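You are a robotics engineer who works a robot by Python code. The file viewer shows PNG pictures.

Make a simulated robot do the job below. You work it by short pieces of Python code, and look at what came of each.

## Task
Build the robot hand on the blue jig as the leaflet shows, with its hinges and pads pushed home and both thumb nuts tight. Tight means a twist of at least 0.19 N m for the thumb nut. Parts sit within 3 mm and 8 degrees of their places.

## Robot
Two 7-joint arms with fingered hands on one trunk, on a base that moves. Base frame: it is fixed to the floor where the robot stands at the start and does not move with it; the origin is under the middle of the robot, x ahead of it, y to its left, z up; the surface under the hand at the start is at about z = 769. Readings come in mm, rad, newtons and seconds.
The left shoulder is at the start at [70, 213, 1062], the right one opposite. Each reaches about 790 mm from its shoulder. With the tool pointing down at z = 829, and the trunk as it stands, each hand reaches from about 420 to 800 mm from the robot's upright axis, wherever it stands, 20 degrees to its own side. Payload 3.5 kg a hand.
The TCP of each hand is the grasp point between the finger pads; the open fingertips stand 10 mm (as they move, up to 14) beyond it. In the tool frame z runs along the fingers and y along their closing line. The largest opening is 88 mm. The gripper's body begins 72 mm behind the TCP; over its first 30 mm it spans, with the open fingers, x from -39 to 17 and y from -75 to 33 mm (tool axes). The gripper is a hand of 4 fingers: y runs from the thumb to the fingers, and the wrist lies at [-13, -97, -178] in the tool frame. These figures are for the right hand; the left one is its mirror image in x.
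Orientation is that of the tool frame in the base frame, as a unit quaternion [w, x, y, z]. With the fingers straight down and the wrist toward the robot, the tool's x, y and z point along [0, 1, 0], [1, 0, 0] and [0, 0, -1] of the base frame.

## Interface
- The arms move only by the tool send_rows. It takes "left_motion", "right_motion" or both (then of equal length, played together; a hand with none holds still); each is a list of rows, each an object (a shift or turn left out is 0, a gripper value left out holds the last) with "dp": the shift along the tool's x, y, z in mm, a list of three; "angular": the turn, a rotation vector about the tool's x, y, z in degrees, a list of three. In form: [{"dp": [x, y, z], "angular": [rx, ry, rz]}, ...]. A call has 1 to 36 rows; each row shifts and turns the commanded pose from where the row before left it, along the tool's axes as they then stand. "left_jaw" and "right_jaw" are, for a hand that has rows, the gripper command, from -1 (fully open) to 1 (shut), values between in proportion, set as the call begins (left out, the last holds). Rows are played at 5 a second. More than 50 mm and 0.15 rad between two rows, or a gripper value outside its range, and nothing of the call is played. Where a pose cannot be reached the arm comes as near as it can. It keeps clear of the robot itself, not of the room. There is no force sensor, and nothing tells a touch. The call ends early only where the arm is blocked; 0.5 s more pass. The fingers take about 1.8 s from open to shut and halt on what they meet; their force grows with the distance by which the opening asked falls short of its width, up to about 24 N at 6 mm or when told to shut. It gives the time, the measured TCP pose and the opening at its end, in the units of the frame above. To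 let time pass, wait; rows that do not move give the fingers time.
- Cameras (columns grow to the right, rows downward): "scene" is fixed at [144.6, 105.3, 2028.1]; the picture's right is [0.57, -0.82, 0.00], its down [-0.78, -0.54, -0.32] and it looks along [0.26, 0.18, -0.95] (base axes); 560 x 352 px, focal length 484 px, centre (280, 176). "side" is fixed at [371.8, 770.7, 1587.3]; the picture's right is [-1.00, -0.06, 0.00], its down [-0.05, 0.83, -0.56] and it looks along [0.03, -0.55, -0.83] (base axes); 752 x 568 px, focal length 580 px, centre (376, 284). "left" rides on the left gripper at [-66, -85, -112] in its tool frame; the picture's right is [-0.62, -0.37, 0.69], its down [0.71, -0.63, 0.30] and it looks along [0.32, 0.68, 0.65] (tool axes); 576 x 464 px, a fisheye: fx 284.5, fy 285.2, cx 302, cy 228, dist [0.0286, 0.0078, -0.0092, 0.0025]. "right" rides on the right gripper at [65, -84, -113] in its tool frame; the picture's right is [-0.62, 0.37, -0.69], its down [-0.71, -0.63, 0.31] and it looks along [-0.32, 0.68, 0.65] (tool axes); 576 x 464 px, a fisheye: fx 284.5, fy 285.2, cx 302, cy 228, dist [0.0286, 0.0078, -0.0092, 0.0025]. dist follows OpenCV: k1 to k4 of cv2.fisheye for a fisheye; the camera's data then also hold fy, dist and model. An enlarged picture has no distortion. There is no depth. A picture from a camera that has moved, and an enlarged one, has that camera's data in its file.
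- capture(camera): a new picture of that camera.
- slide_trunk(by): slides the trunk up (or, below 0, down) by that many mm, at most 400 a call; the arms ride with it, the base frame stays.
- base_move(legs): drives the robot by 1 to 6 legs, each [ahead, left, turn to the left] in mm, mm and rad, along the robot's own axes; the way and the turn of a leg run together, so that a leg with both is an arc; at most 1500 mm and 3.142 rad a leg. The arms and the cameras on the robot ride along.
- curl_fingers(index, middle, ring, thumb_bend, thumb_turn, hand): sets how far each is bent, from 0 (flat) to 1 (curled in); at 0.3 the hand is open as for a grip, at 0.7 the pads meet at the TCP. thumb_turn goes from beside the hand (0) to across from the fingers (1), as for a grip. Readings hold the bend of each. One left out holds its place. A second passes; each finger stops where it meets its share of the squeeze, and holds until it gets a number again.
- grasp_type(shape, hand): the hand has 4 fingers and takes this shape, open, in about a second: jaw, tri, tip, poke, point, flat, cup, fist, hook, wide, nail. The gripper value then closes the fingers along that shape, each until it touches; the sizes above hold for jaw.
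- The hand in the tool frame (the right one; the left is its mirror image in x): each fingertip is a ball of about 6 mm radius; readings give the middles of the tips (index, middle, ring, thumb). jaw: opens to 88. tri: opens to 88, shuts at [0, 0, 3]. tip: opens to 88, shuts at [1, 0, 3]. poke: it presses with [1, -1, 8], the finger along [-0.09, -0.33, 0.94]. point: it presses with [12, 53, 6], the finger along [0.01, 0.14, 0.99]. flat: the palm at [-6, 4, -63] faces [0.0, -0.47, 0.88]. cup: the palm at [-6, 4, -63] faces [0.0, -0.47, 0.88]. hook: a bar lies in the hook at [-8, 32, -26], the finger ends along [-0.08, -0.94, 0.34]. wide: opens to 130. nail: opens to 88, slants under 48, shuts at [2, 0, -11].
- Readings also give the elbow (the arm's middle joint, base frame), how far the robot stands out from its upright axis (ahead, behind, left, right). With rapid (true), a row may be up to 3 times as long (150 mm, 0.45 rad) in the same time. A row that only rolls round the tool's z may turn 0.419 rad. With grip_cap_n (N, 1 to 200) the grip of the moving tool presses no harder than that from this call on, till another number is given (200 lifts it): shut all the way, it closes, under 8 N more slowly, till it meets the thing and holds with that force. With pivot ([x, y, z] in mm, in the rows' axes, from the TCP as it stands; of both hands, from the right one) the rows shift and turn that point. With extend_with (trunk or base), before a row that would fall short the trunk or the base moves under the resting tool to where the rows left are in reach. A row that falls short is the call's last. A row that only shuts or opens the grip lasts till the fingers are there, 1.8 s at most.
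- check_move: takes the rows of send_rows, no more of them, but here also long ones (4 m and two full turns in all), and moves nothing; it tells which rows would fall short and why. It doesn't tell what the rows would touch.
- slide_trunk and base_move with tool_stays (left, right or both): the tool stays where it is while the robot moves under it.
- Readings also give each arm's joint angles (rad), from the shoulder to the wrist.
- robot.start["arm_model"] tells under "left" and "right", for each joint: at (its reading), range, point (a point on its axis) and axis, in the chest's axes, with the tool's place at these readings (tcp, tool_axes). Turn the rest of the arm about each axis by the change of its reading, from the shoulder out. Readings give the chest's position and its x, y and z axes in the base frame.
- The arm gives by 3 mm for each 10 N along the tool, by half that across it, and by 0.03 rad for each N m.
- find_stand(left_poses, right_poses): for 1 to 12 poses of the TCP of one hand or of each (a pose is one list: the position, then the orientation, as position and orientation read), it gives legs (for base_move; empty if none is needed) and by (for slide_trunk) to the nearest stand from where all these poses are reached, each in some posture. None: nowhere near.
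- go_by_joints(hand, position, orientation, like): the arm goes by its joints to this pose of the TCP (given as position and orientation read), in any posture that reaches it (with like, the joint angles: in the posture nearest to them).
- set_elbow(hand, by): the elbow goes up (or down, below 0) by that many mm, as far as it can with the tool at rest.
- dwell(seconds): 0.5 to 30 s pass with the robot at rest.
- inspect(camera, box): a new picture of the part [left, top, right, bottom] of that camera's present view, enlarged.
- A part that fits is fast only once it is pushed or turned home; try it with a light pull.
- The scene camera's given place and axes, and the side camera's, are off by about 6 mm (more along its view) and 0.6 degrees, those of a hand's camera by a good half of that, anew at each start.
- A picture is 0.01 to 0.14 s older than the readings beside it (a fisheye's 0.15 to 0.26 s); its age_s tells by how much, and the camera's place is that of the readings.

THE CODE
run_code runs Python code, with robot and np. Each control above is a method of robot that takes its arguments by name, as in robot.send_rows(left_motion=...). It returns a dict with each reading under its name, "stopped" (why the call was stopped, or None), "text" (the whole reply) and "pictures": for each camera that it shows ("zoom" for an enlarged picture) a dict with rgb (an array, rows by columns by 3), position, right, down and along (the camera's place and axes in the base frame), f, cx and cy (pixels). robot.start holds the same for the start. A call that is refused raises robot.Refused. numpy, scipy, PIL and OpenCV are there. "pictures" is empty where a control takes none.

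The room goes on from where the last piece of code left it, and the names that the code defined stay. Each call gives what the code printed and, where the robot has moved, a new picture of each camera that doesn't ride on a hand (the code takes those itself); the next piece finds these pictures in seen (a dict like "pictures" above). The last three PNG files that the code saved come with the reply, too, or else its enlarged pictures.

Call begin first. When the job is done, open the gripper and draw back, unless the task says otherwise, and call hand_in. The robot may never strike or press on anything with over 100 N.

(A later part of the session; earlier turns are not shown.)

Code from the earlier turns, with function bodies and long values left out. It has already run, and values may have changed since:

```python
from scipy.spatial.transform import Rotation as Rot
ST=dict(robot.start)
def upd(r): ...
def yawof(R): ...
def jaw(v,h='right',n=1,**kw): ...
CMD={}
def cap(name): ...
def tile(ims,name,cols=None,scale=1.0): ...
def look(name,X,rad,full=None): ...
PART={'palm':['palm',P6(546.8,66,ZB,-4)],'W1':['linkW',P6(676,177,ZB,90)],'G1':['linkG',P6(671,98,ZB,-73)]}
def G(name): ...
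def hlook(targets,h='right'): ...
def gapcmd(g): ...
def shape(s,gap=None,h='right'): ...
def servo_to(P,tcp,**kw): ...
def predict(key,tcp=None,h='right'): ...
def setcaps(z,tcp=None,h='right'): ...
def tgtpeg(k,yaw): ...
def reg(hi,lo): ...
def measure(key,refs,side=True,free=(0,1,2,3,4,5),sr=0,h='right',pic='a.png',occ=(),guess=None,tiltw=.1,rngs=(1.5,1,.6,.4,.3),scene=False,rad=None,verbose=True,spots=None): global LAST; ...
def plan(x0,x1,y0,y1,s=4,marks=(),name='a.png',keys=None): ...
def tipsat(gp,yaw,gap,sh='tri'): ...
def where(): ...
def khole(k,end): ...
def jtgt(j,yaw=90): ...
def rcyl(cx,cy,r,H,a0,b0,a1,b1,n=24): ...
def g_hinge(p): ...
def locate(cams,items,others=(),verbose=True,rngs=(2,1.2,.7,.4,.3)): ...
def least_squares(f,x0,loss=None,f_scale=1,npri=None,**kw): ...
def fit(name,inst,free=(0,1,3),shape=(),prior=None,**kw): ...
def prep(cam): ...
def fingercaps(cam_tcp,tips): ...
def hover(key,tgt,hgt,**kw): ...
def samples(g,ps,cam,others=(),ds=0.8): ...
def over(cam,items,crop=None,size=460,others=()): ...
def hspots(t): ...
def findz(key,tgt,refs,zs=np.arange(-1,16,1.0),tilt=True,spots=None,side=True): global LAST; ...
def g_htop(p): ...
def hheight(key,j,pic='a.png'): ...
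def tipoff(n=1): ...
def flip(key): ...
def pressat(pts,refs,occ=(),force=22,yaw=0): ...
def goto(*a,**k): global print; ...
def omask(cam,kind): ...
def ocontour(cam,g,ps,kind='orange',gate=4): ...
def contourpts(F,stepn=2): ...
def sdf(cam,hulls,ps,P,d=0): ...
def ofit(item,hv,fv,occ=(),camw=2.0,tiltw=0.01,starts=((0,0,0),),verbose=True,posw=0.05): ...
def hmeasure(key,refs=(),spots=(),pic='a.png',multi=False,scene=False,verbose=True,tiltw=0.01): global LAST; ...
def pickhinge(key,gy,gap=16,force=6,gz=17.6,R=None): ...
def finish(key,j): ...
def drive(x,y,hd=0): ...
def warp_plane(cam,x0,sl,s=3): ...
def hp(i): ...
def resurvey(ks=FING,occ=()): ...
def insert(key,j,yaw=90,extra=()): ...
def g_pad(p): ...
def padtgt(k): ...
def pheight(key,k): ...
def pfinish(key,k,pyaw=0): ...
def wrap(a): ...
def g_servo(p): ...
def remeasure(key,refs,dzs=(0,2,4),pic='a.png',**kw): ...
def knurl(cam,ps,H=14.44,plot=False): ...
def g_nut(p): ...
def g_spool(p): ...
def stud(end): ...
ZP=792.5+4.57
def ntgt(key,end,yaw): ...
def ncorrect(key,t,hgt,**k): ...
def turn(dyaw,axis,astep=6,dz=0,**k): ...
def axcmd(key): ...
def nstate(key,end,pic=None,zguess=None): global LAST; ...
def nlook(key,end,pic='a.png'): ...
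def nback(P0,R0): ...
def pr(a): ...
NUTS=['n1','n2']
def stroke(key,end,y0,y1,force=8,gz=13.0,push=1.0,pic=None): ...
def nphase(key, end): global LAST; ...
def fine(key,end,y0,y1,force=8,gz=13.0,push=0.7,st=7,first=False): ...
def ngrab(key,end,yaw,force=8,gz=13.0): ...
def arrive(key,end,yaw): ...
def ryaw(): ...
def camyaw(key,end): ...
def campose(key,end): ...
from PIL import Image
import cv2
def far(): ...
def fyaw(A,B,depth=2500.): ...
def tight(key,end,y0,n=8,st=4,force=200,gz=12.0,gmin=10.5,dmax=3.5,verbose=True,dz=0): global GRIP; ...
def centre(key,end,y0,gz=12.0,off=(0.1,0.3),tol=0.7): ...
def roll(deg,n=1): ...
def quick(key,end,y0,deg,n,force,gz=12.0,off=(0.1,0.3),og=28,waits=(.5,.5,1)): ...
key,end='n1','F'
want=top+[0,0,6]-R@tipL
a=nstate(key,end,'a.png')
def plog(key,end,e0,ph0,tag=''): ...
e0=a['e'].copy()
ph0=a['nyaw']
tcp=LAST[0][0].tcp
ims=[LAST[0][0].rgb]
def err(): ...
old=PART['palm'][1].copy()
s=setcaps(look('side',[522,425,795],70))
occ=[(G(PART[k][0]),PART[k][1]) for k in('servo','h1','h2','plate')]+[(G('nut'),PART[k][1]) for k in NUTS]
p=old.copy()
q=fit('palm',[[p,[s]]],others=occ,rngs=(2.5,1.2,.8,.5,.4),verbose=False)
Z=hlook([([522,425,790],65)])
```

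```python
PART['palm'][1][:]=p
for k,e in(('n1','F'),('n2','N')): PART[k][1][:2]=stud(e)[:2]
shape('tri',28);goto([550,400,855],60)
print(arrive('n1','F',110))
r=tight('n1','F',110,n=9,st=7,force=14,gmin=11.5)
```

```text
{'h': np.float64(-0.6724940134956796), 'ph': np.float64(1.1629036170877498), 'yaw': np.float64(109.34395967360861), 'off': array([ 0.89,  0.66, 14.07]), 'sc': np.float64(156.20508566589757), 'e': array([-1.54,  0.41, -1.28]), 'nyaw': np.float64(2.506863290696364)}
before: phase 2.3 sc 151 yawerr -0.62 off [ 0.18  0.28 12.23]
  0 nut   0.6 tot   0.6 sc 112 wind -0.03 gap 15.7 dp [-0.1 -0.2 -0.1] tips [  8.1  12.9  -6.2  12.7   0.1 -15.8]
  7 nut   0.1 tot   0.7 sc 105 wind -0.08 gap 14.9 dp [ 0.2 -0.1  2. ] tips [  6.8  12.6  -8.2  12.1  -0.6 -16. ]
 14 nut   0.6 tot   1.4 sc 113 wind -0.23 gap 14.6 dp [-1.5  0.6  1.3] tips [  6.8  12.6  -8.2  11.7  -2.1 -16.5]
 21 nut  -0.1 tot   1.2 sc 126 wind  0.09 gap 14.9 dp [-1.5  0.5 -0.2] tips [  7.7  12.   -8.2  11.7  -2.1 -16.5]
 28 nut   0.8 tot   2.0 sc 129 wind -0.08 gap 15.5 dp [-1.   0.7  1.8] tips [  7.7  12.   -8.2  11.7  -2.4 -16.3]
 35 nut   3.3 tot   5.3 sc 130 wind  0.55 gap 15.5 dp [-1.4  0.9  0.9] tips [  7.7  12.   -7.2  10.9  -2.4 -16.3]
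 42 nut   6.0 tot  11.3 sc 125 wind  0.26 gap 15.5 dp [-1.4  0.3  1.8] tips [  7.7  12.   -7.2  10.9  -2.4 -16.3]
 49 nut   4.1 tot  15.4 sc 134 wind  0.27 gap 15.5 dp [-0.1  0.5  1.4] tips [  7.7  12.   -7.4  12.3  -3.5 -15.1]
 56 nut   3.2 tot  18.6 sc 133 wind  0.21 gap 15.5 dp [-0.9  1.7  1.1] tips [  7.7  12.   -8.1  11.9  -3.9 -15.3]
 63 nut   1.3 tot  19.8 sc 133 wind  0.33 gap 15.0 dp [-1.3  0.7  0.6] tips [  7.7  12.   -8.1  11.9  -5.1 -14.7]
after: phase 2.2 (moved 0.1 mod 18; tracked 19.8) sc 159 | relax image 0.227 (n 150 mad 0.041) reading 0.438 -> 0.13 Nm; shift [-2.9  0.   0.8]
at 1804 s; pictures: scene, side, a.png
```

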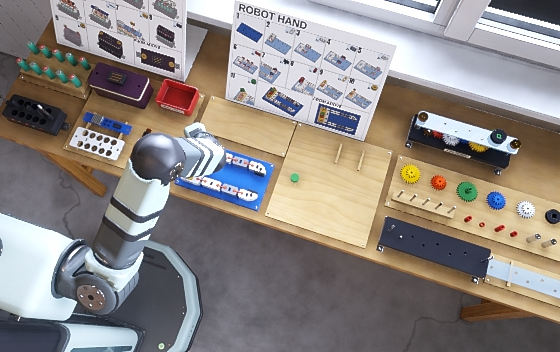

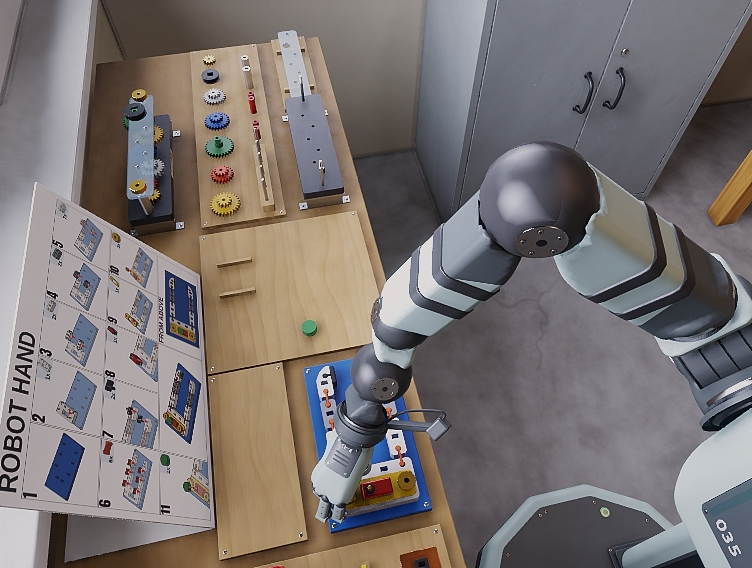

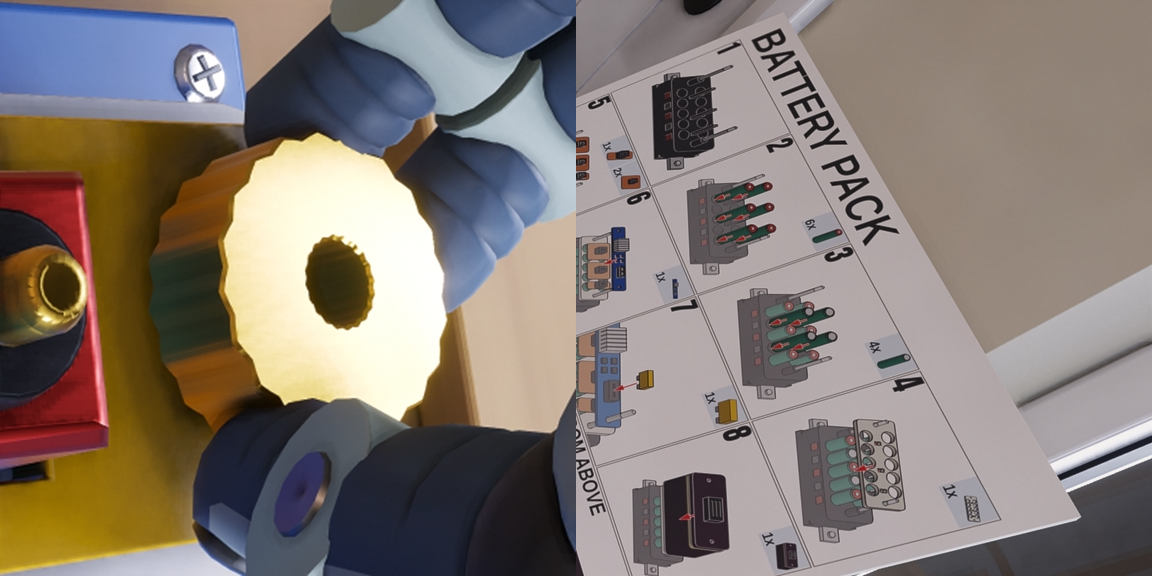

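```python
def rect(z,X,rad=17,n=260):
    g=np.linspace(-rad,rad,n);xx,yy=np.meshgrid(g,g);W=np.stack([X[0]+xx,X[1]-yy,np.full_like(xx,X[2])],-1);uv=z.proj(W).astype(np.float32)
    return cv2.remap(z.rgb,uv[...,0],uv[...,1],cv2.INTER_AREA)
def long(key,end,y0,n=9,st=7,force=14,gz=12.0,gmin=11.5,dmax=4,off=(0.1,0.3),og=28,verbose=True):
    a=centre(key,end,y0,gz,off);ax=axcmd(key);c=cap('right');e0=yawof(c.tcp[1])-yawof(CMD['right'][1]);p0=c.tcp[0]-CMD['right'][0]
    ims=[rect(LAST[0][0],PART[key][1][:3]+[0,0,14.3])]
    jaw(1,grip_cap_n=force);upd(robot.dwell(seconds=.5));ph=a['nyaw'];tot=0;L=[]
    for i in range(n+1):
        if i: turn(-st,ax)
        p,y,sc=nphase(key,end);d=(ph-p+6)%18-6;ph=p;tot+=d;T=np.array(ST['right_fingertips']);P,R=LAST[0][0].tcp;dp=R.T@(P-CMD['right'][0]-p0);L.append(d)
        nn=predict(key,LAST[0][0].tcp);nn[4:]=0;fit('nut',[[nn,LAST[0]]],free=(0,1,2),rngs=(2,1.2,.8),prior=[.3,.3,.3,0,0,0],verbose=False);ims.append(rect(LAST[0][0],nn[:3]+[0,0,14.3]))
        if verbose: print(' %2d nut %5.1f tot %5.1f sc %3.0f wind %5.2f gap %4.1f dp'%(i*st,d,tot,sc,y-yawof(CMD['right'][1])-e0,ST['right_finger_gap']),np.round(dp,1),'tips',np.round(T[[0,1,3]].ravel(),1))
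        if ST['right_finger_gap']<gmin or np.hypot(*dp[:2])>dmax: break
    c1=cap('right');jaw(gapcmd(og));upd(robot.dwell(seconds=.7));c2=cap('right');b=nstate(key,end);ims.append(rect(LAST[0][0],PART[key][1][:3]+[0,0,14.3]))
    print('F',force,'steps',np.round(L,1),'tracked %.1f; phase %.1f>%.1f (%.1f mod 18) sc %.0f relax %.2f deg shift'%(tot,a['nyaw'],b['nyaw'],(a['nyaw']-b['nyaw']+3)%18-3,b['sc'],yawof(c1.tcp[1])-yawof(c2.tcp[1])),np.round(c1.tcp[1].T@(c1.tcp[0]-c2.tcp[0]),1))
    while len(ims)%4: ims.append(ims[0]*0)
    Image.fromarray(np.vstack([np.hstack(ims[i:i+4]) for i in range(0,len(ims),4)])).save('a.png')
    return tot,L
r=long('n1','F',116,n=9,st=7,force=14)
```

```text
0 nut  -0.0 tot  -0.0 sc 110 wind -0.09 gap 17.5 dp [-0.5 -0.2  0.1] tips [  7.8  13.7   3.   -7.4  11.3   3.5  -0.5 -15.2   2.3]
  7 nut   0.7 tot   0.7 sc 113 wind  0.43 gap 15.5 dp [-0.7 -2.1  0.1] tips [  7.8  13.7   3.   -8.3  13.3   2.1  -1.9 -15.3   2.1]
 14 nut   0.4 tot   1.1 sc 107 wind  0.22 gap 15.1 dp [ 0.1 -0.1 -1. ] tips [  7.5  12.    2.9  -8.3  13.3   2.1  -2.9 -14.8   1.2]
 21 nut   2.3 tot   3.4 sc  68 wind  0.34 gap 15.1 dp [ 1.7 -0.8 -1.1] tips [  7.9  10.5   2.6  -7.   13.9   2.8   2.9 -15.7   1.7]
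 28 nut  -1.8 tot   1.6 sc  80 wind  0.31 gap 15.2 dp [ 2.  -1.9 -0.6] tips [  7.9  10.5   2.6  -7.1  13.5   2.5   0.6 -14.5   1.8]
 35 nut   0.3 tot   1.9 sc  90 wind  0.46 gap 15.1 dp [ 1.3 -1.  -0.4] tips [  6.7  10.4   2.4  -5.5  13.6   3.2  -1.4 -16.8   2.7]
 42 nut   0.4 tot   2.3 sc  98 wind  0.55 gap 15.8 dp [-0.1 -1.2  0.1] tips [  7.   10.6   2.8  -8.1  14.2   3.5  -2.5 -14.9   3.1]
 49 nut   8.7 tot  11.0 sc  22 wind  0.40 gap 13.7 dp [ 2.   0.  -1.7] tips [  6.5   8.6   1.5  -7.7  13.6   2.8   5.7 -13.2   2. ]
 56 nut  -3.3 tot   7.7 sc  23 wind  0.44 gap 12.8 dp [ 3.6 -0.3 -0.2] tips [  7.1   7.8   2.9  -7.8  14.    2.8   2.3 -13.5   3.8]
 63 nut   6.5 tot  14.1 sc  19 wind  0.45 gap 13.6 dp [ 3.3 -0.8 -1. ] tips [  6.4   8.2   2.5  -7.8  14.    2.8   0.3 -13.9   2.2]
F 14 steps [-0.   0.7  0.4  2.3 -1.8  0.3  0.4  8.7 -3.3  6.5] tracked 14.1; phase 2.3>15.1 (5.2 mod 18) sc 139 relax 0.22 deg shift [ 3.3 -0.5 -0.1]
at 1821 s; pictures: scene, side, a.png
```

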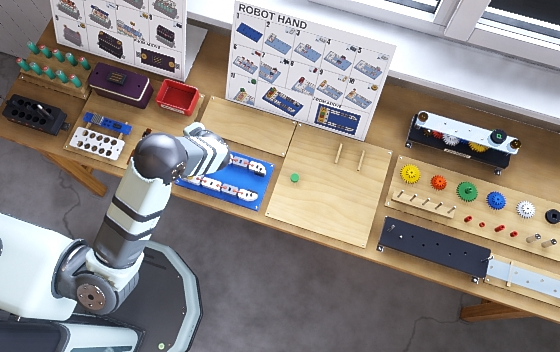

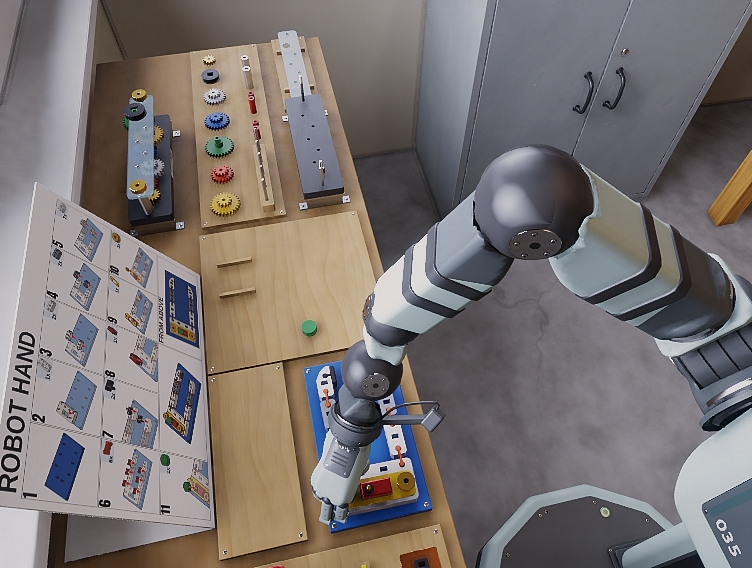

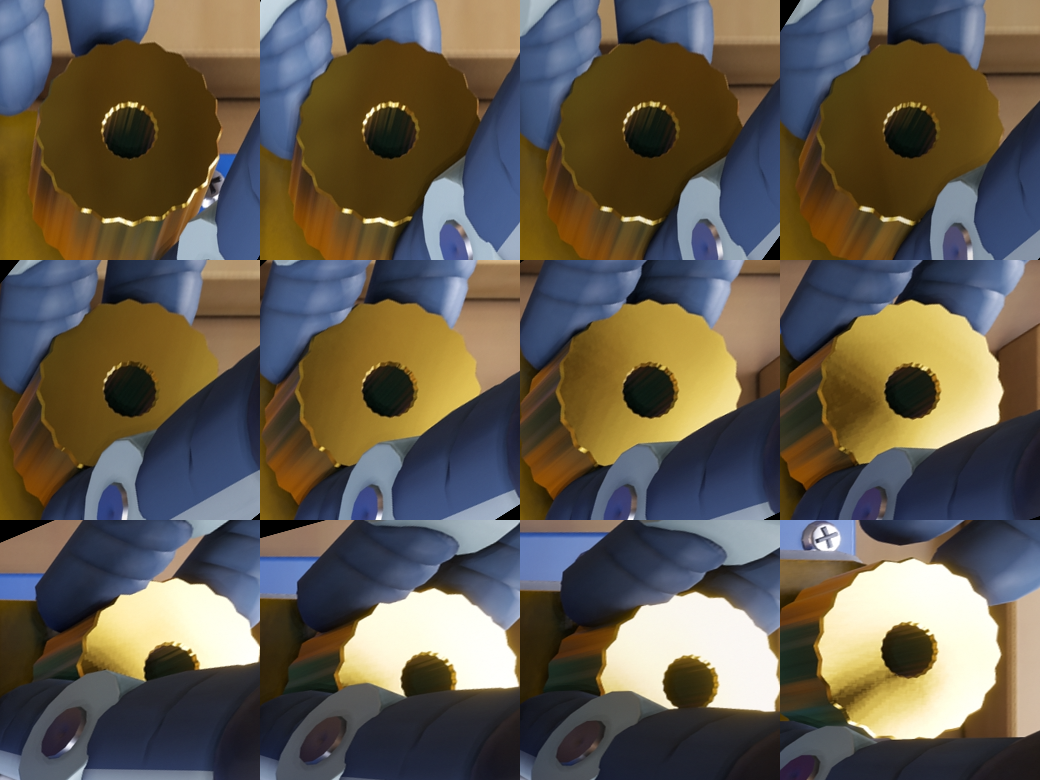

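```python
r=long('n1','F',110,n=9,st=7,force=19,off=(1.3,0.3),gmin=10)
r=long('n1','F',110,n=9,st=7,force=200,off=(1.3,0.3),gmin=9)
```

```text
0 nut   0.0 tot   0.0 sc 115 wind  0.04 gap 13.1 dp [-0.3  0.  -0.1] tips [  8.2  12.1   3.7  -8.1  10.8   4.1   0.3 -16.3   2.7]
  7 nut  -0.2 tot  -0.2 sc 117 wind  0.18 gap 12.3 dp [-0.1  0.4 -0.3] tips [  8.2  12.1   3.7  -7.   10.8   3.3  -2.2 -16.3   2.4]
 14 nut   0.8 tot   0.6 sc 112 wind  0.40 gap 12.4 dp [-0.3 -0.7  0.1] tips [  7.8  10.6   3.4  -7.8  10.7   3.8  -3.  -15.7   2. ]
 21 nut   0.3 tot   0.9 sc  97 wind  0.65 gap 12.4 dp [-0.7  2.3 -0.1] tips [  7.8  10.6   3.4  -8.2   9.4   2.6   4.6 -15.9   1.7]
 28 nut  -0.0 tot   0.9 sc  97 wind  0.36 gap 12.2 dp [ 0.5  0.8 -0.5] tips [  7.8  10.6   3.4  -7.   10.1   2.8   2.  -15.6   2.7]
 35 nut   0.2 tot   1.1 sc 106 wind  0.38 gap 12.4 dp [ 0.6 -0.3 -0.3] tips [  7.9  10.8   3.5  -8.   10.4   2.8  -1.5 -16.4   2.4]
 42 nut   0.5 tot   1.5 sc 113 wind  0.63 gap 12.3 dp [ 1.6 -0.   0.2] tips [  7.9  10.1   1.9  -8.   12.3   4.2  -1.8 -15.7   2.2]
 49 nut  -0.8 tot   0.8 sc  39 wind  0.36 gap 11.2 dp [-5.   1.2 -1.9] tips [  7.6  12.9   3.7  -5.3   4.9   0.8   2.9 -14.6   2. ]
F 19 steps [ 0.  -0.2  0.8  0.3 -0.   0.2  0.5 -0.8] tracked 0.8; phase 15.3>16.5 (-1.3 mod 18) sc 140 relax 0.47 deg shift [-5.6  0.1 -0.5]
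  0 nut   0.6 tot   0.6 sc 115 wind  0.01 gap 13.1 dp [-0.1 -0.  -0. ] tips [  8.1  12.7   3.5  -8.3  10.8   2.3  -0.2 -15.1   1.4]
  7 nut  -1.3 tot  -0.7 sc 108 wind  0.07 gap  9.8 dp [-2.7  0.4 -1.5] tips [ 11.9  12.1   3.1  -8.9   6.2   1.5  -1.1 -12.4   1.8]
 14 nut  11.4 tot  10.7 sc  23 wind -0.03 gap  9.4 dp [-5.   0.3 -2. ] tips [  5.9  14.9   3.8  -7.5  -0.2  -2.4  -0.8 -10.2   1.2]
F 200 steps [ 0.6 -1.3 11.4] tracked 10.7; phase 16.5>16.8 (-0.4 mod 18) sc 100 relax -0.32 deg shift [-5.5  1.2 -1.4]
at 1847 s; pictures: scene, side, a.png
```

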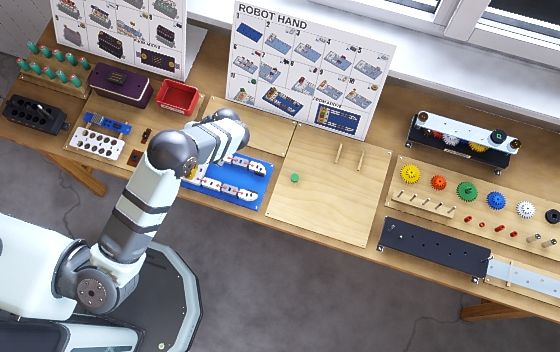

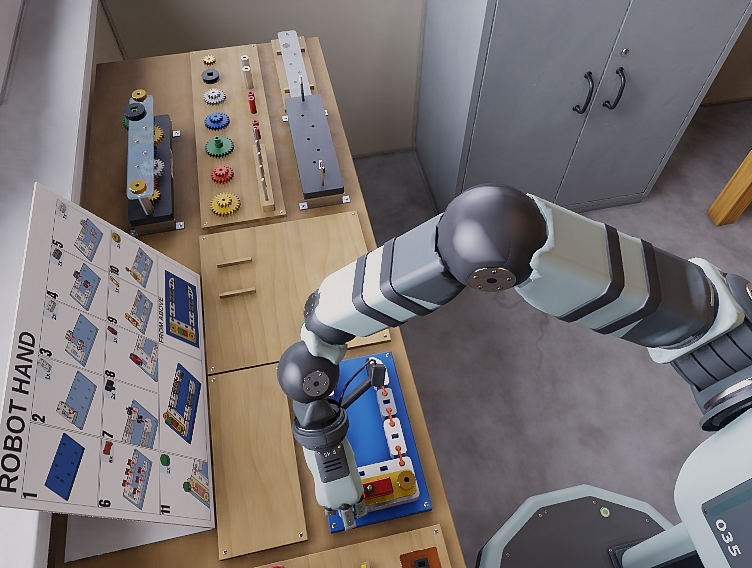

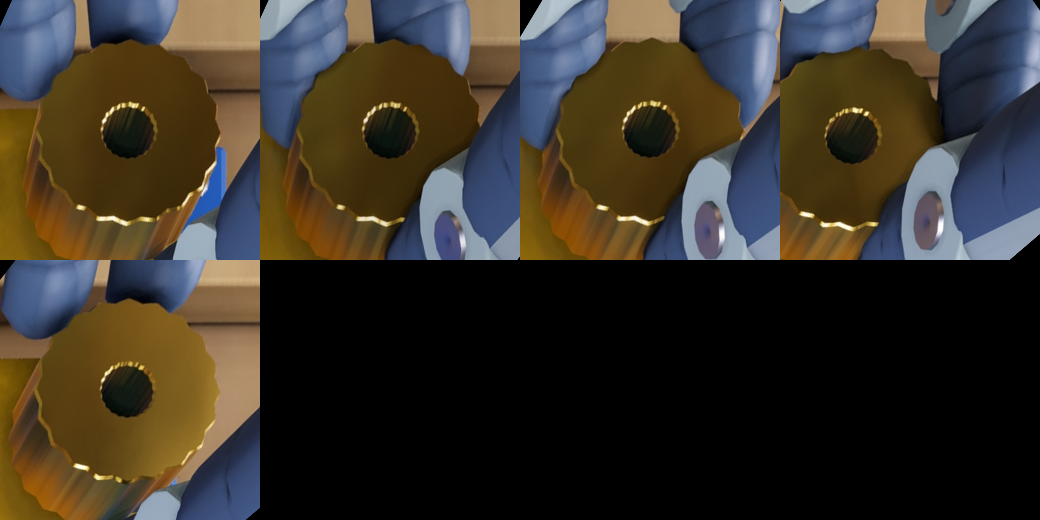

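```python
def series(key,end,y0,n=12,st=4,force=17,gz=12.0,gmin=10.5,dmax=3.6,off=(0.5,0.3),og=28):
    a=centre(key,end,y0,gz,off,tol=.6);ax=axcmd(key);c=cap('right');p0=c.tcp[0]-CMD['right'][0]
    if force: jaw(1,grip_cap_n=force);upd(robot.dwell(seconds=.5))
    L=[];ph=a['nyaw'];D=[]
    for i in range(1,n+1):
        turn(-st,ax);c=cap('right');P,R=c.tcp;dp=R.T@(P-CMD['right'][0]-p0);y=yawof(CMD['right'][1])
        L.append((y,yawof(R)-y,*dp,ST['right_fingertips'][3][0],ST['right_finger_gap']))
        if force:
            p,_,sc=nphase(key,end)
            if sc>70: D.append((ph-p+6)%18-6);ph=p
            if ST['right_finger_gap']<gmin or np.hypot(*dp[:2])>dmax: break
    c1=cap('right');jaw(gapcmd(og));upd(robot.dwell(seconds=.7));c2=cap('right');b=nstate(key,end);L=np.array(L)
    print('F',force,'n',len(L),'yawerr',np.round(L[:,1],2),'mean(3+) %.2f'%L[2:,1].mean(),'dp',np.round(L[2:,2:5].mean(0),1))
    if force: print('    nut steps',np.round(D,1),'tracked %.1f; phase %.1f>%.1f (%.1f) sc %.0f relax %.2f shift'%(sum(D),a['nyaw'],b['nyaw'],(a['nyaw']-b['nyaw']+3)%18-3,b['sc'],yawof(c1.tcp[1])-yawof(c2.tcp[1])),np.round(c1.tcp[1].T@(c1.tcp[0]-c2.tcp[0]),1),'thumb',L[:,5])
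    return L
SF=[series('n1','F',110,n=15,force=f) for f in(0,17,17,0,14)]
```

```text
F 0 n 15 yawerr [-0.56 -0.54 -0.47 -0.91 -0.69 -0.93 -0.8  -0.77 -0.67 -0.51 -0.53 -0.94 -0.63 -0.95 -0.83] mean(3+) -0.74 dp [-1.3 -0.2 -0.6]
F 17 n 13 yawerr [-0.38 -0.73 -0.62 -0.3  -0.5  -0.55 -0.7  -0.48 -0.44 -0.2  -0.32 -0.01 -0.26] mean(3+) -0.40 dp [ 0.8  0.3 -0.4]
    nut steps [ 0.9  0.3  0.3  0.2  0.2 -0.2  0.1  2.7] tracked 4.6; phase 17.0>6.8 (10.2) sc 98 relax 0.53 shift [3.1 1.9 0.5] thumb [-0.9 -2.  -2.6 -2.6  4.   1.4  0.4 -0.8 -2.1 -1.9 -3.2 -1.8  5.2]
F 17 n 10 yawerr [-0.7  -0.66 -0.43 -0.12 -0.64 -0.57 -0.61 -0.5  -0.4  -0.47] mean(3+) -0.47 dp [1.6 0.  1.1]
    nut steps [-0.7  0.   1.   0.2  0.5] tracked 1.1; phase 9.7>9.3 (0.4) sc 136 relax 0.33 shift [4.4 0.7 1.8] thumb [-1.4 -1.4 -1.4 -2.3  5.9  2.9  1.5 -0.6 -1.4 -1.4]
F 0 n 15 yawerr [-0.94 -0.71 -1.04 -0.79 -0.74 -0.58 -0.79 -0.59 -0.58 -0.85 -0.59 -0.91 -0.73 -0.53 -0.83] mean(3+) -0.74 dp [-0.   0.8 -1.5]
F 14 n 15 yawerr [-0.71 -0.7  -0.69 -0.45 -0.17 -0.18 -0.57 -0.38 -0.69 -0.84 -0.69 -0.72 -0.48 -0.34 -0.54] mean(3+) -0.52 dp [ 0.9 -0.3  0.3]
    nut steps [ 0.1 -0.1  0.3  0.4  0.4  0.2 -0.6 -0.3  0.4  0.   0.3 -0.3] tracked 0.8; phase 9.4>9.2 (0.2) sc 139 relax 0.12 shift [-1.  -1.7 -2.3] thumb [-2.  -2.3 -2.3 -2.3 -3.  -3.   3.4  2.2  0.6 -2.3 -2.3 -2.3 -2.3 -2.3  3.9]
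at 1944 s; pictures: scene, side, 4600_zoom.png, 4601_zoom.png, 4602_zoom.png
```

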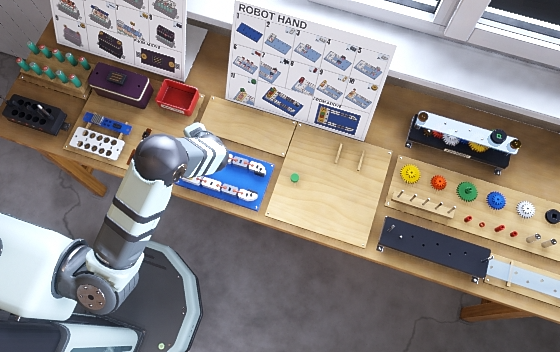

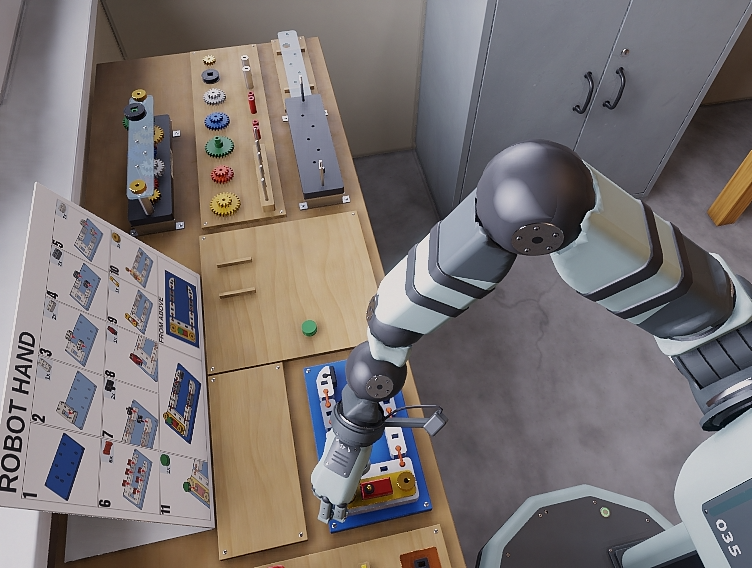

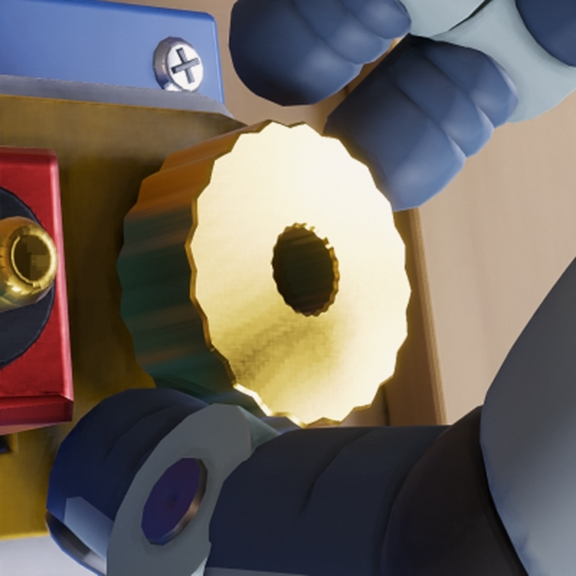

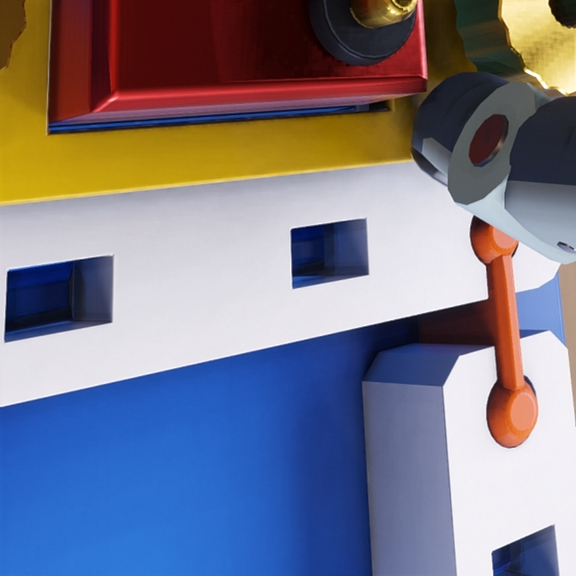

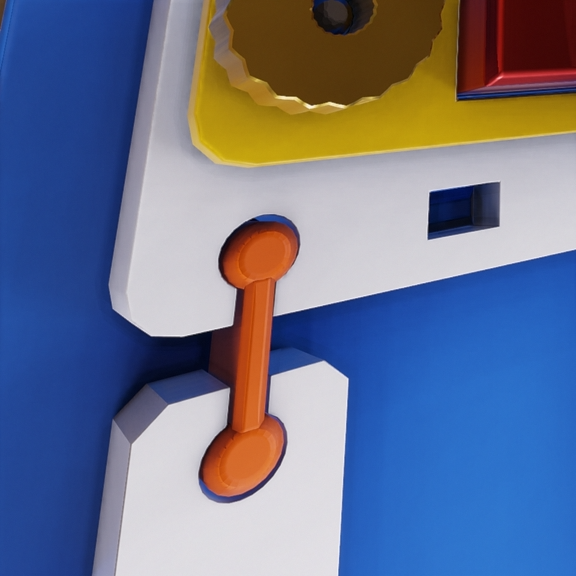

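```python
for y0,f in((104,17),(116,17),(98,18),(110,18)):
    SF.append(series('n1','F',y0,n=int((y0-48)/4),force=f,off=(0.9,0.3),dmax=4))
```

```text
F 17 n 14 yawerr [-0.55 -0.68 -0.49 -0.32 -0.58 -0.71 -0.66 -0.48 -0.14 -0.58 -0.35 -0.53 -0.56 -0.58] mean(3+) -0.50 dp [ 1.2 -0.2 -0.4]
    nut steps [-0.1  0.5  0.4  0.2  0.   0.2] tracked 1.1; phase 9.2>8.7 (0.5) sc 135 relax 0.07 shift [ 5.  -0.1 -0.6] thumb [-1.3 -1.6 -1.6  2.9  1.7 -0.4 -1.1 -1.1 -1.3 -1.3  6.4  3.9  2.   0.3]
code139:13: RuntimeWarning: Mean of empty slice.
  print('F',force,'n',len(L),'yawerr',np.round(L[:,1],2),'mean(3+) %.2f'%L[2:,1].mean(),'dp',np.round(L[2:,2:5].mean(0),1))
numpy/_core/_methods.py:144: RuntimeWarning: invalid value encountered in scalar divide
  ret = ret.dtype.type(ret / rcount)
numpy/_core/_methods.py:136: RuntimeWarning: invalid value encountered in divide
  ret = um.true_divide(
F 17 n 1 yawerr [-0.68] mean(3+) nan dp [nan nan nan]
    nut steps [-1.1] tracked -1.1; phase 9.0>9.8 (-0.8) sc 158 relax -0.04 shift [0.1 0.  0.2] thumb [-1.]
F 18 n 12 yawerr [-0.67 -0.61 -0.5  -0.66 -0.48 -0.57 -0.4  -0.11 -0.41 -0.25 -0.04 -0.01] mean(3+) -0.34 dp [ 3. -1. -0.]
    nut steps [ 0.3  0.6 -0.1  0.8 -0.1 -0.   0.1] tracked 1.5; phase 9.7>3.0 (6.7) sc 137 relax 0.62 shift [3.3 0.5 0.2] thumb [-1.4 -1.4  2.5  1.2  0.1  0.1 -0.8 -2.6 -2.6 -0.3  6.4  3.4]
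F 18 n 7 yawerr [-0.66 -0.6  -0.5  -0.63 -0.4  -0.5  -0.7 ] mean(3+) -0.55 dp [-2.  -1.  -0.6]
    nut steps [-0.5  0.5 -0.2  0.4  0.5 -0.5] tracked 0.1; phase 3.1>5.1 (-1.9) sc 115 relax -0.12 shift [-5.5  0.4  0. ] thumb [-0.6 -0.6 -1.7 -1.7 -1.7 -1.1  1. ]
at 2014 s; pictures: scene, side, 4871_zoom.png, 4872_zoom.png, 4873_zoom.png
```

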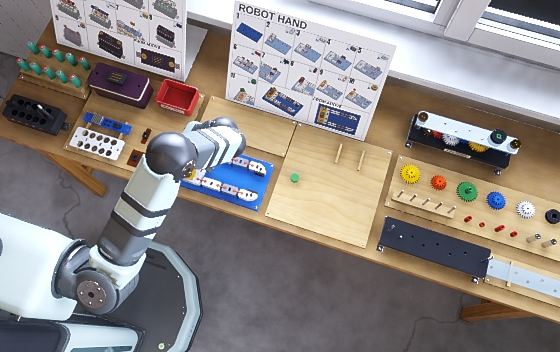

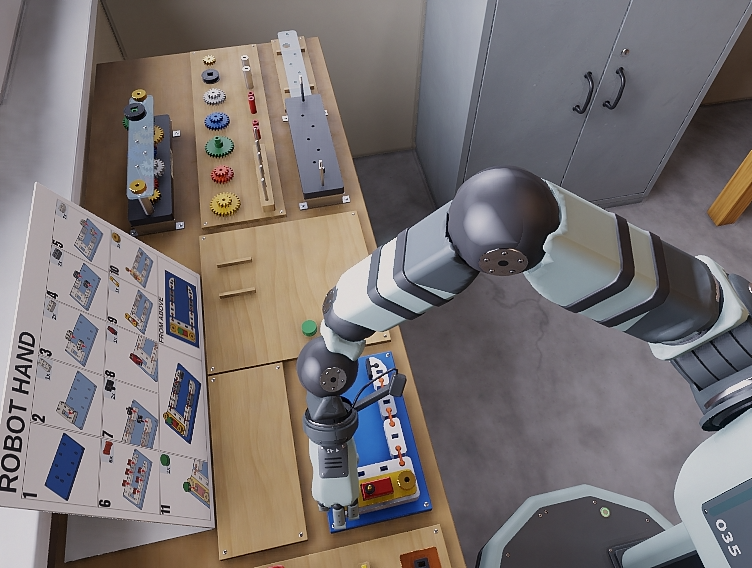

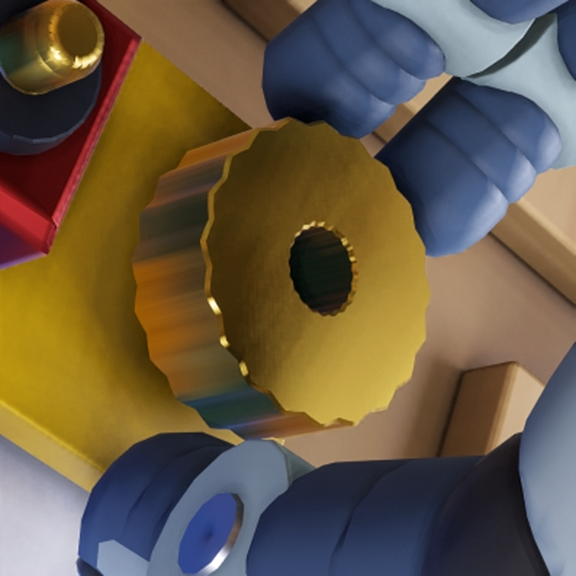

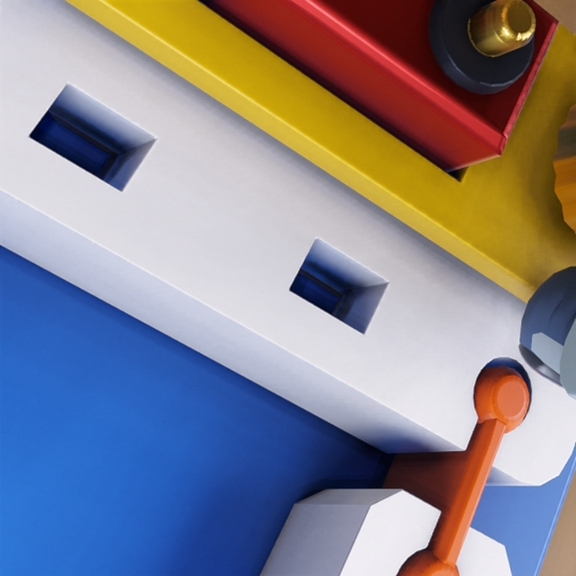

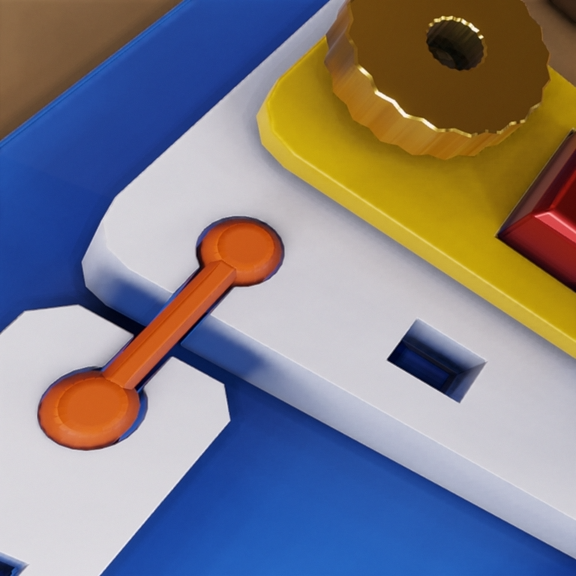

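```python
P0,R0=nlook('n1','F','b.png')
goto([540,380,850],60);drive(25,640)
print(arrive('n2','N',126))
SN=[series('n2','N',126,n=14,force=f,off=(0.7,0.3),dmax=4) for f in(0,14,14)]
```

```text
n1 pose [561.01 438.72 796.6    4.78   0.07   0.16] height -0.47 off stud [-0.24 -0.07] [('right', 227, 215), ('side', 229, 153)] plate [521.29 437.41 791.9   90.81   0.09  -0.03] palm [521.57 411.03 771.5  -89.12]
at [ 23.16 641.19   0.  ]
{'h': np.float64(-0.9132689400342997), 'ph': np.float64(6.544255372872556), 'yaw': np.float64(125.20398638704764), 'off': array([ 0.59,  0.38, 13.78]), 'sc': np.float64(145.29600689325804), 'e': array([-0.65, -1.03, -1.  ]), 'nyaw': np.float64(5.748241759920184)}
F 0 n 14 yawerr [-0.52 -0.52 -0.34 -0.42 -0.73 -0.45 -0.4  -0.65 -0.56 -0.73 -0.5  -0.52 -0.67 -0.42] mean(3+) -0.53 dp [-0.   0.2  0.1]
F 14 n 12 yawerr [-0.45 -0.47 -0.29 -0.68 -0.61 -0.56 -0.41 -0.24 -0.18 -0.12 -0.31 -0.49] mean(3+) -0.39 dp [ 1.6  0.8 -0.5]
    nut steps [-0.1  0.5  0.8  0.7] tracked 1.9; phase 6.0>4.5 (1.5) sc 162 relax 0.21 shift [ 4.   0.7 -0.8] thumb [-2.   0.6  0.8  0.2 -1.3 -1.1 -0.8  0.8 -1.2 -1.7  4.5  3.6]
F 14 n 14 yawerr [-0.51 -0.59 -0.48 -0.17 -0.4  -0.33 -0.54 -0.33  0.05 -0.1  -0.02 -0.02  0.04 -0.38] mean(3+) -0.22 dp [ 1.7 -0.6 -0.3]
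    nut steps [ 0.9  0.2  0.3  0.2  0.2 -0.1  0.1  0.1  0.5  3.1  3.5  3.1  3.2] tracked 15.2; phase 4.3>4.8 (-0.4) sc 161 relax 0.36 shift [ 0.3  1.2 -0.6] thumb [-1.3 -2.  -0.6  1.9  0.2  0.2 -0.9 -2.  -0.5 -0.5 -0.5 -0.5 -0.5 -0.5]
at 2083 s; pictures: scene, side, b.png
```

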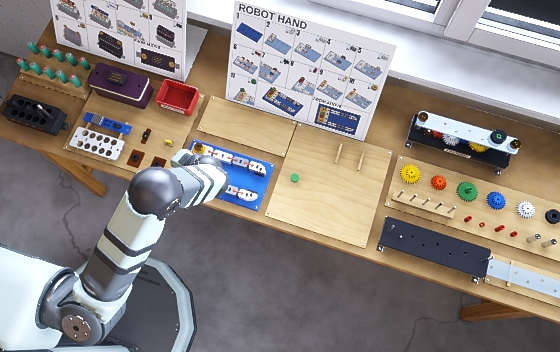

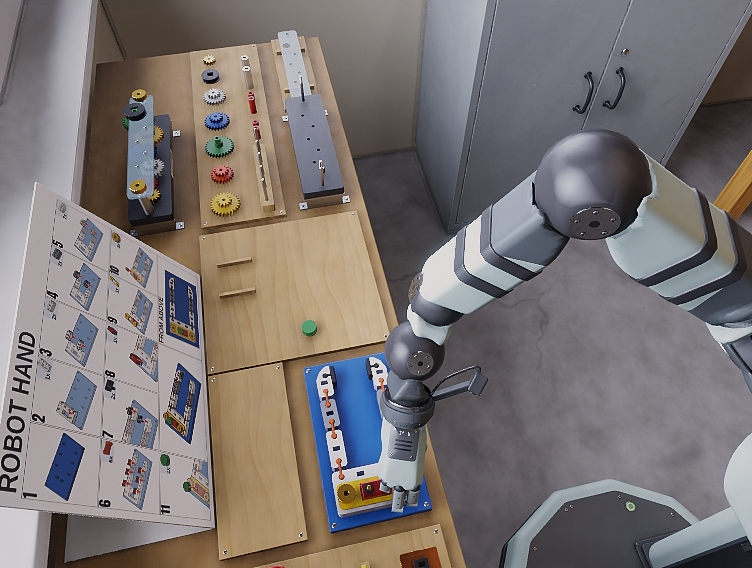

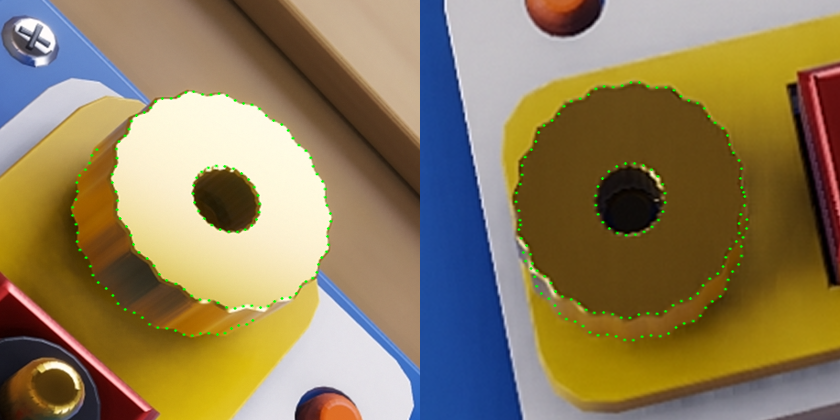

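```python
for y0,f in((112,15),(120,16),(104,16),(112,17)):
    SN.append(series('n2','N',y0,n=int((y0-62)/4),force=f,off=(0.7,0.3),dmax=4.2,gmin=10))
```

```text
F 15 n 12 yawerr [-0.54 -0.68 -0.55 -0.37 -0.5  -0.4  -0.45 -0.58 -0.46 -0.45 -0.17 -0.13] mean(3+) -0.41 dp [ 1.7 -0.3  0.7]
    nut steps [0.4 0.4 0.3 0.6 0.1 1.7] tracked 3.5; phase 4.8>3.3 (1.5) sc 151 relax 0.34 shift [ 1.4  0.4 -0.7] thumb [-1.3 -1.7 -2.5 -2.7  3.7  0.9  0.3 -1.9 -1.9 -2.  -2.  -3.6]
F 16 n 9 yawerr [-0.62 -0.54 -0.39 -0.25 -0.23 -0.33 -0.04 -0.25 -0.49] mean(3+) -0.28 dp [-1.1 -0.8  1.1]
    nut steps [-0.1 -0.1  0.3  0.1  0.5  0.  -0.1] tracked 0.7; phase 3.0>4.4 (-1.4) sc 161 relax 0.08 shift [-4.9 -0.8  0. ] thumb [-0.9 -1.9 -1.9 -1.9 -1.9 -1.9 -0.9 -1.  -1. ]
F 16 n 10 yawerr [-0.66 -0.64 -0.49 -0.61 -0.66 -0.51 -0.25 -0.35 -0.13 -0.19] mean(3+) -0.40 dp [ 0.2  1.5 -1.3]
    nut steps [ 0.9  1.   0.1  0.1 -0.2  0.2  0.3] tracked 2.5; phase 4.3>2.6 (1.8) sc 152 relax 0.32 shift [ 3.2  2.4 -0.3] thumb [ 2.7  1.7 -0.3 -0.7 -0.7 -0.7 -0.7 -1.8 -1.5  9.9]
F 17 n 12 yawerr [-0.49 -0.6  -0.47 -0.12 -0.03 -0.34 -0.47 -0.49 -0.3  -0.27 -0.35 -0.27] mean(3+) -0.31 dp [ 0.3 -0.8 -1.7]
    nut steps [ 0.8  0.2  0.2  0.2  0.2 -0.3  0.2 -0.2 -0.1 -0.1] tracked 1.2; phase 2.4>2.5 (-0.1) sc 142 relax 0.39 shift [ 0.6  0.1 -1.1] thumb [-0.7 -2.1 -3.3 -3.3 -2.2  6.2  3.2  0.6 -0.2 -2.6 -2.6 -2.6]
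at 2156 s; pictures: scene, side, 5329_zoom.png, 5333_zoom.png, 5339_zoom.png
```

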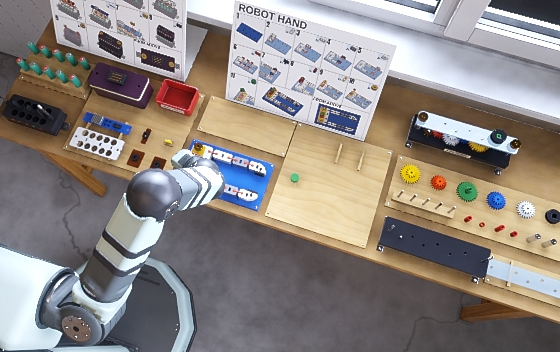

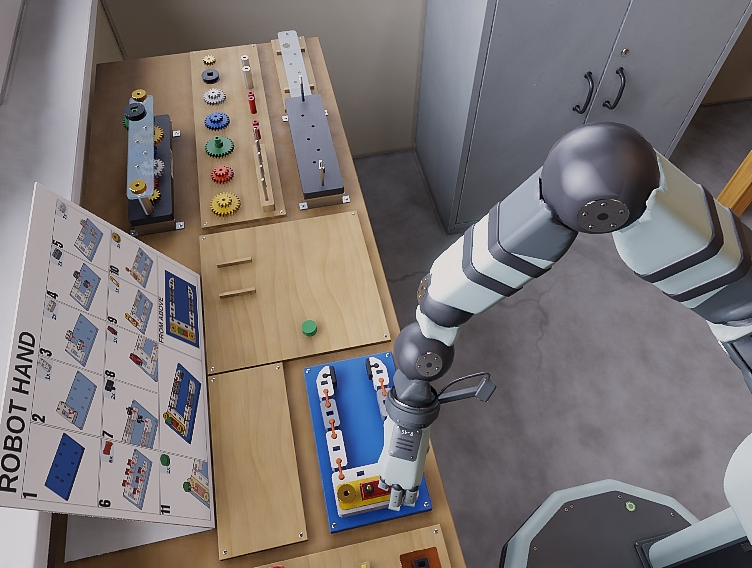

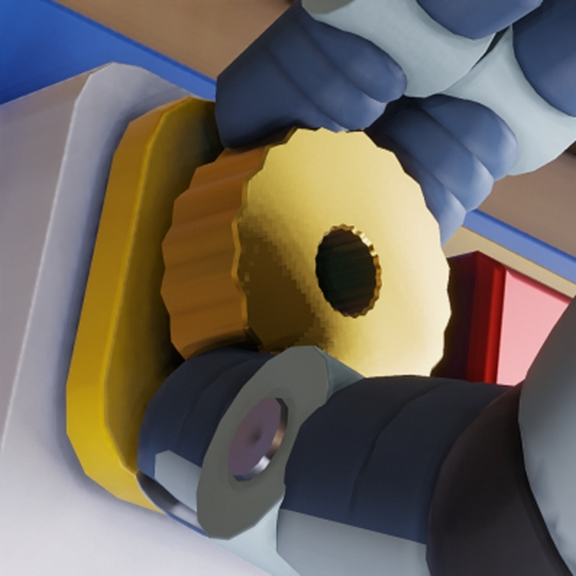

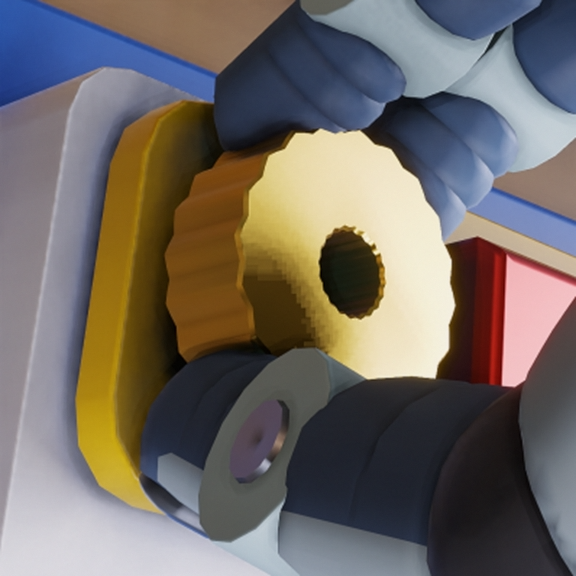

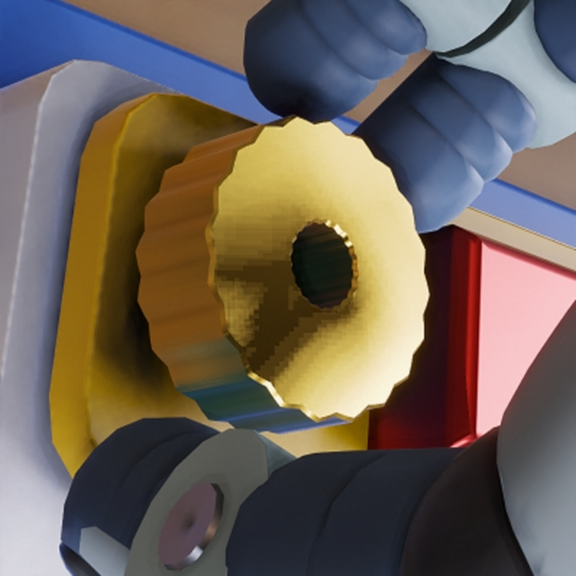

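```python
for y0,f,ox in((126,17,0.4),(118,18,0.4),(108,18,0.4),(122,19,0.2),(100,18,0.4),(114,16,0.4)):
    SN.append(series('n2','N',y0,n=int((y0-62)/4),force=f,off=(ox,0.3),dmax=4.2,gmin=9.5))
```

```text
F 17 n 16 yawerr [-0.62 -0.44 -0.26 -0.47 -0.38 -0.12  0.09  0.11 -0.22 -0.19 -0.14 -0.09 -0.37  0.04  0.12  0.14] mean(3+) -0.12 dp [-0.  -0.3  1. ]
    nut steps [ 1.  -0.  -0.1  0.4  0.5 -0.1  0.3  0.8  1.  -0.  -0.1  0.7  2.3  2.5  0.2 -0.1] tracked 9.3; phase 2.5>12.8 (7.7) sc 153 relax 0.44 shift [-3.   0.8  1. ] thumb [-0.4 -2.1 -2.1 -1.8 -1.9 -3.1 -3.1 -3.1 -3.1 -3.9 -3.9 -4.7 -4.7 -4.7 -6.8 -6.4]
F 18 n 14 yawerr [-0.43 -0.49 -0.51 -0.32 -0.35 -0.28 -0.05  0.02 -0.24 -0.11 -0.43 -0.27 -0.17 -0.26] mean(3+) -0.25 dp [-0.4  0.  -0.2]
    nut steps [ 0.6  0.2  0.3  0.   0.2  0.2  0.1  0.6  2.1  3.   2.4  0.1 -0.2 -0.1] tracked 9.5; phase 12.6>3.9 (8.7) sc 116 relax 0.34 shift [ 0.5  0.8 -0.7] thumb [-0.3 -0.8 -1.9 -1.9 -1.9 -1.9 -2.4 -2.2 -3.3 -3.3 -3.3 -3.3  6.1  3.4]
F 18 n 6 yawerr [-0.63 -0.77 -0.45 -0.48 -0.55 -0.37] mean(3+) -0.46 dp [ 4.2 -0.2 -0. ]
    nut steps [0.5 0.2] tracked 0.7; phase 3.7>3.6 (0.1) sc 119 relax 0.16 shift [ 3.7  0.5 -0.1] thumb [-0.7 -0.7  4.7  1.1  0.9 -0.3]
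F 19 n 15 yawerr [-0.67 -0.47 -0.61 -0.38 -0.14  0.04 -0.31 -0.17 -0.23 -0.34  0.16 -0.13 -0.19 -0.2   0.05] mean(3+) -0.19 dp [-0.6 -0.2  0.4]
    nut steps [ 0.2 -0.  -0.1  0.5  0.9 -0.   0.1  0.2 -0.1  0.4  0.5 -0.3  0.2 -0.4  0. ] tracked 1.9; phase 3.5>2.7 (0.8) sc 120 relax 0.40 shift [-1.  -0.1  0.2] thumb [-0.5 -1.8 -1.8 -1.8 -1.8 -1.8 -0.1 -0.1 -0.8 -0.7 -2.1 -0.9 -0.9 -2.5 -5.3]
F 18 n 9 yawerr [-0.77 -0.39 -0.21 -0.3  -0.06 -0.06 -0.39 -0.27 -0.36] mean(3+) -0.24 dp [-1.5 -1.  -0. ]
    nut steps [-1.2  1.3  0.2  0.1  0.1  0.5  0.3] tracked 1.3; phase 2.4>17.8 (2.6) sc 57 relax 0.13 shift [-4.  -1.8  1.5] thumb [-1.5 -2.1 -2.1 -1.2 -2.9 -2.9 -2.   0.7 -1. ]
F 16 n 7 yawerr [-0.53 -0.75 -0.74 -0.46 -0.17 -0.15 -0.35] mean(3+) -0.37 dp [ 0.5 -0.5  0.4]
    nut steps [ 0.5  0.1  0.2 -0.1  0.   0.4] tracked 1.2; phase 2.6>2.1 (0.5) sc 87 relax 0.20 shift [ 3.3  2.6 -1.2] thumb [-0.8 -0.8 -2.2 -2.2 -3.5 -3.5 10.6]
at 2279 s; pictures: scene, side, 5768_zoom.png, 5772_zoom.png, 5778_zoom.png
```

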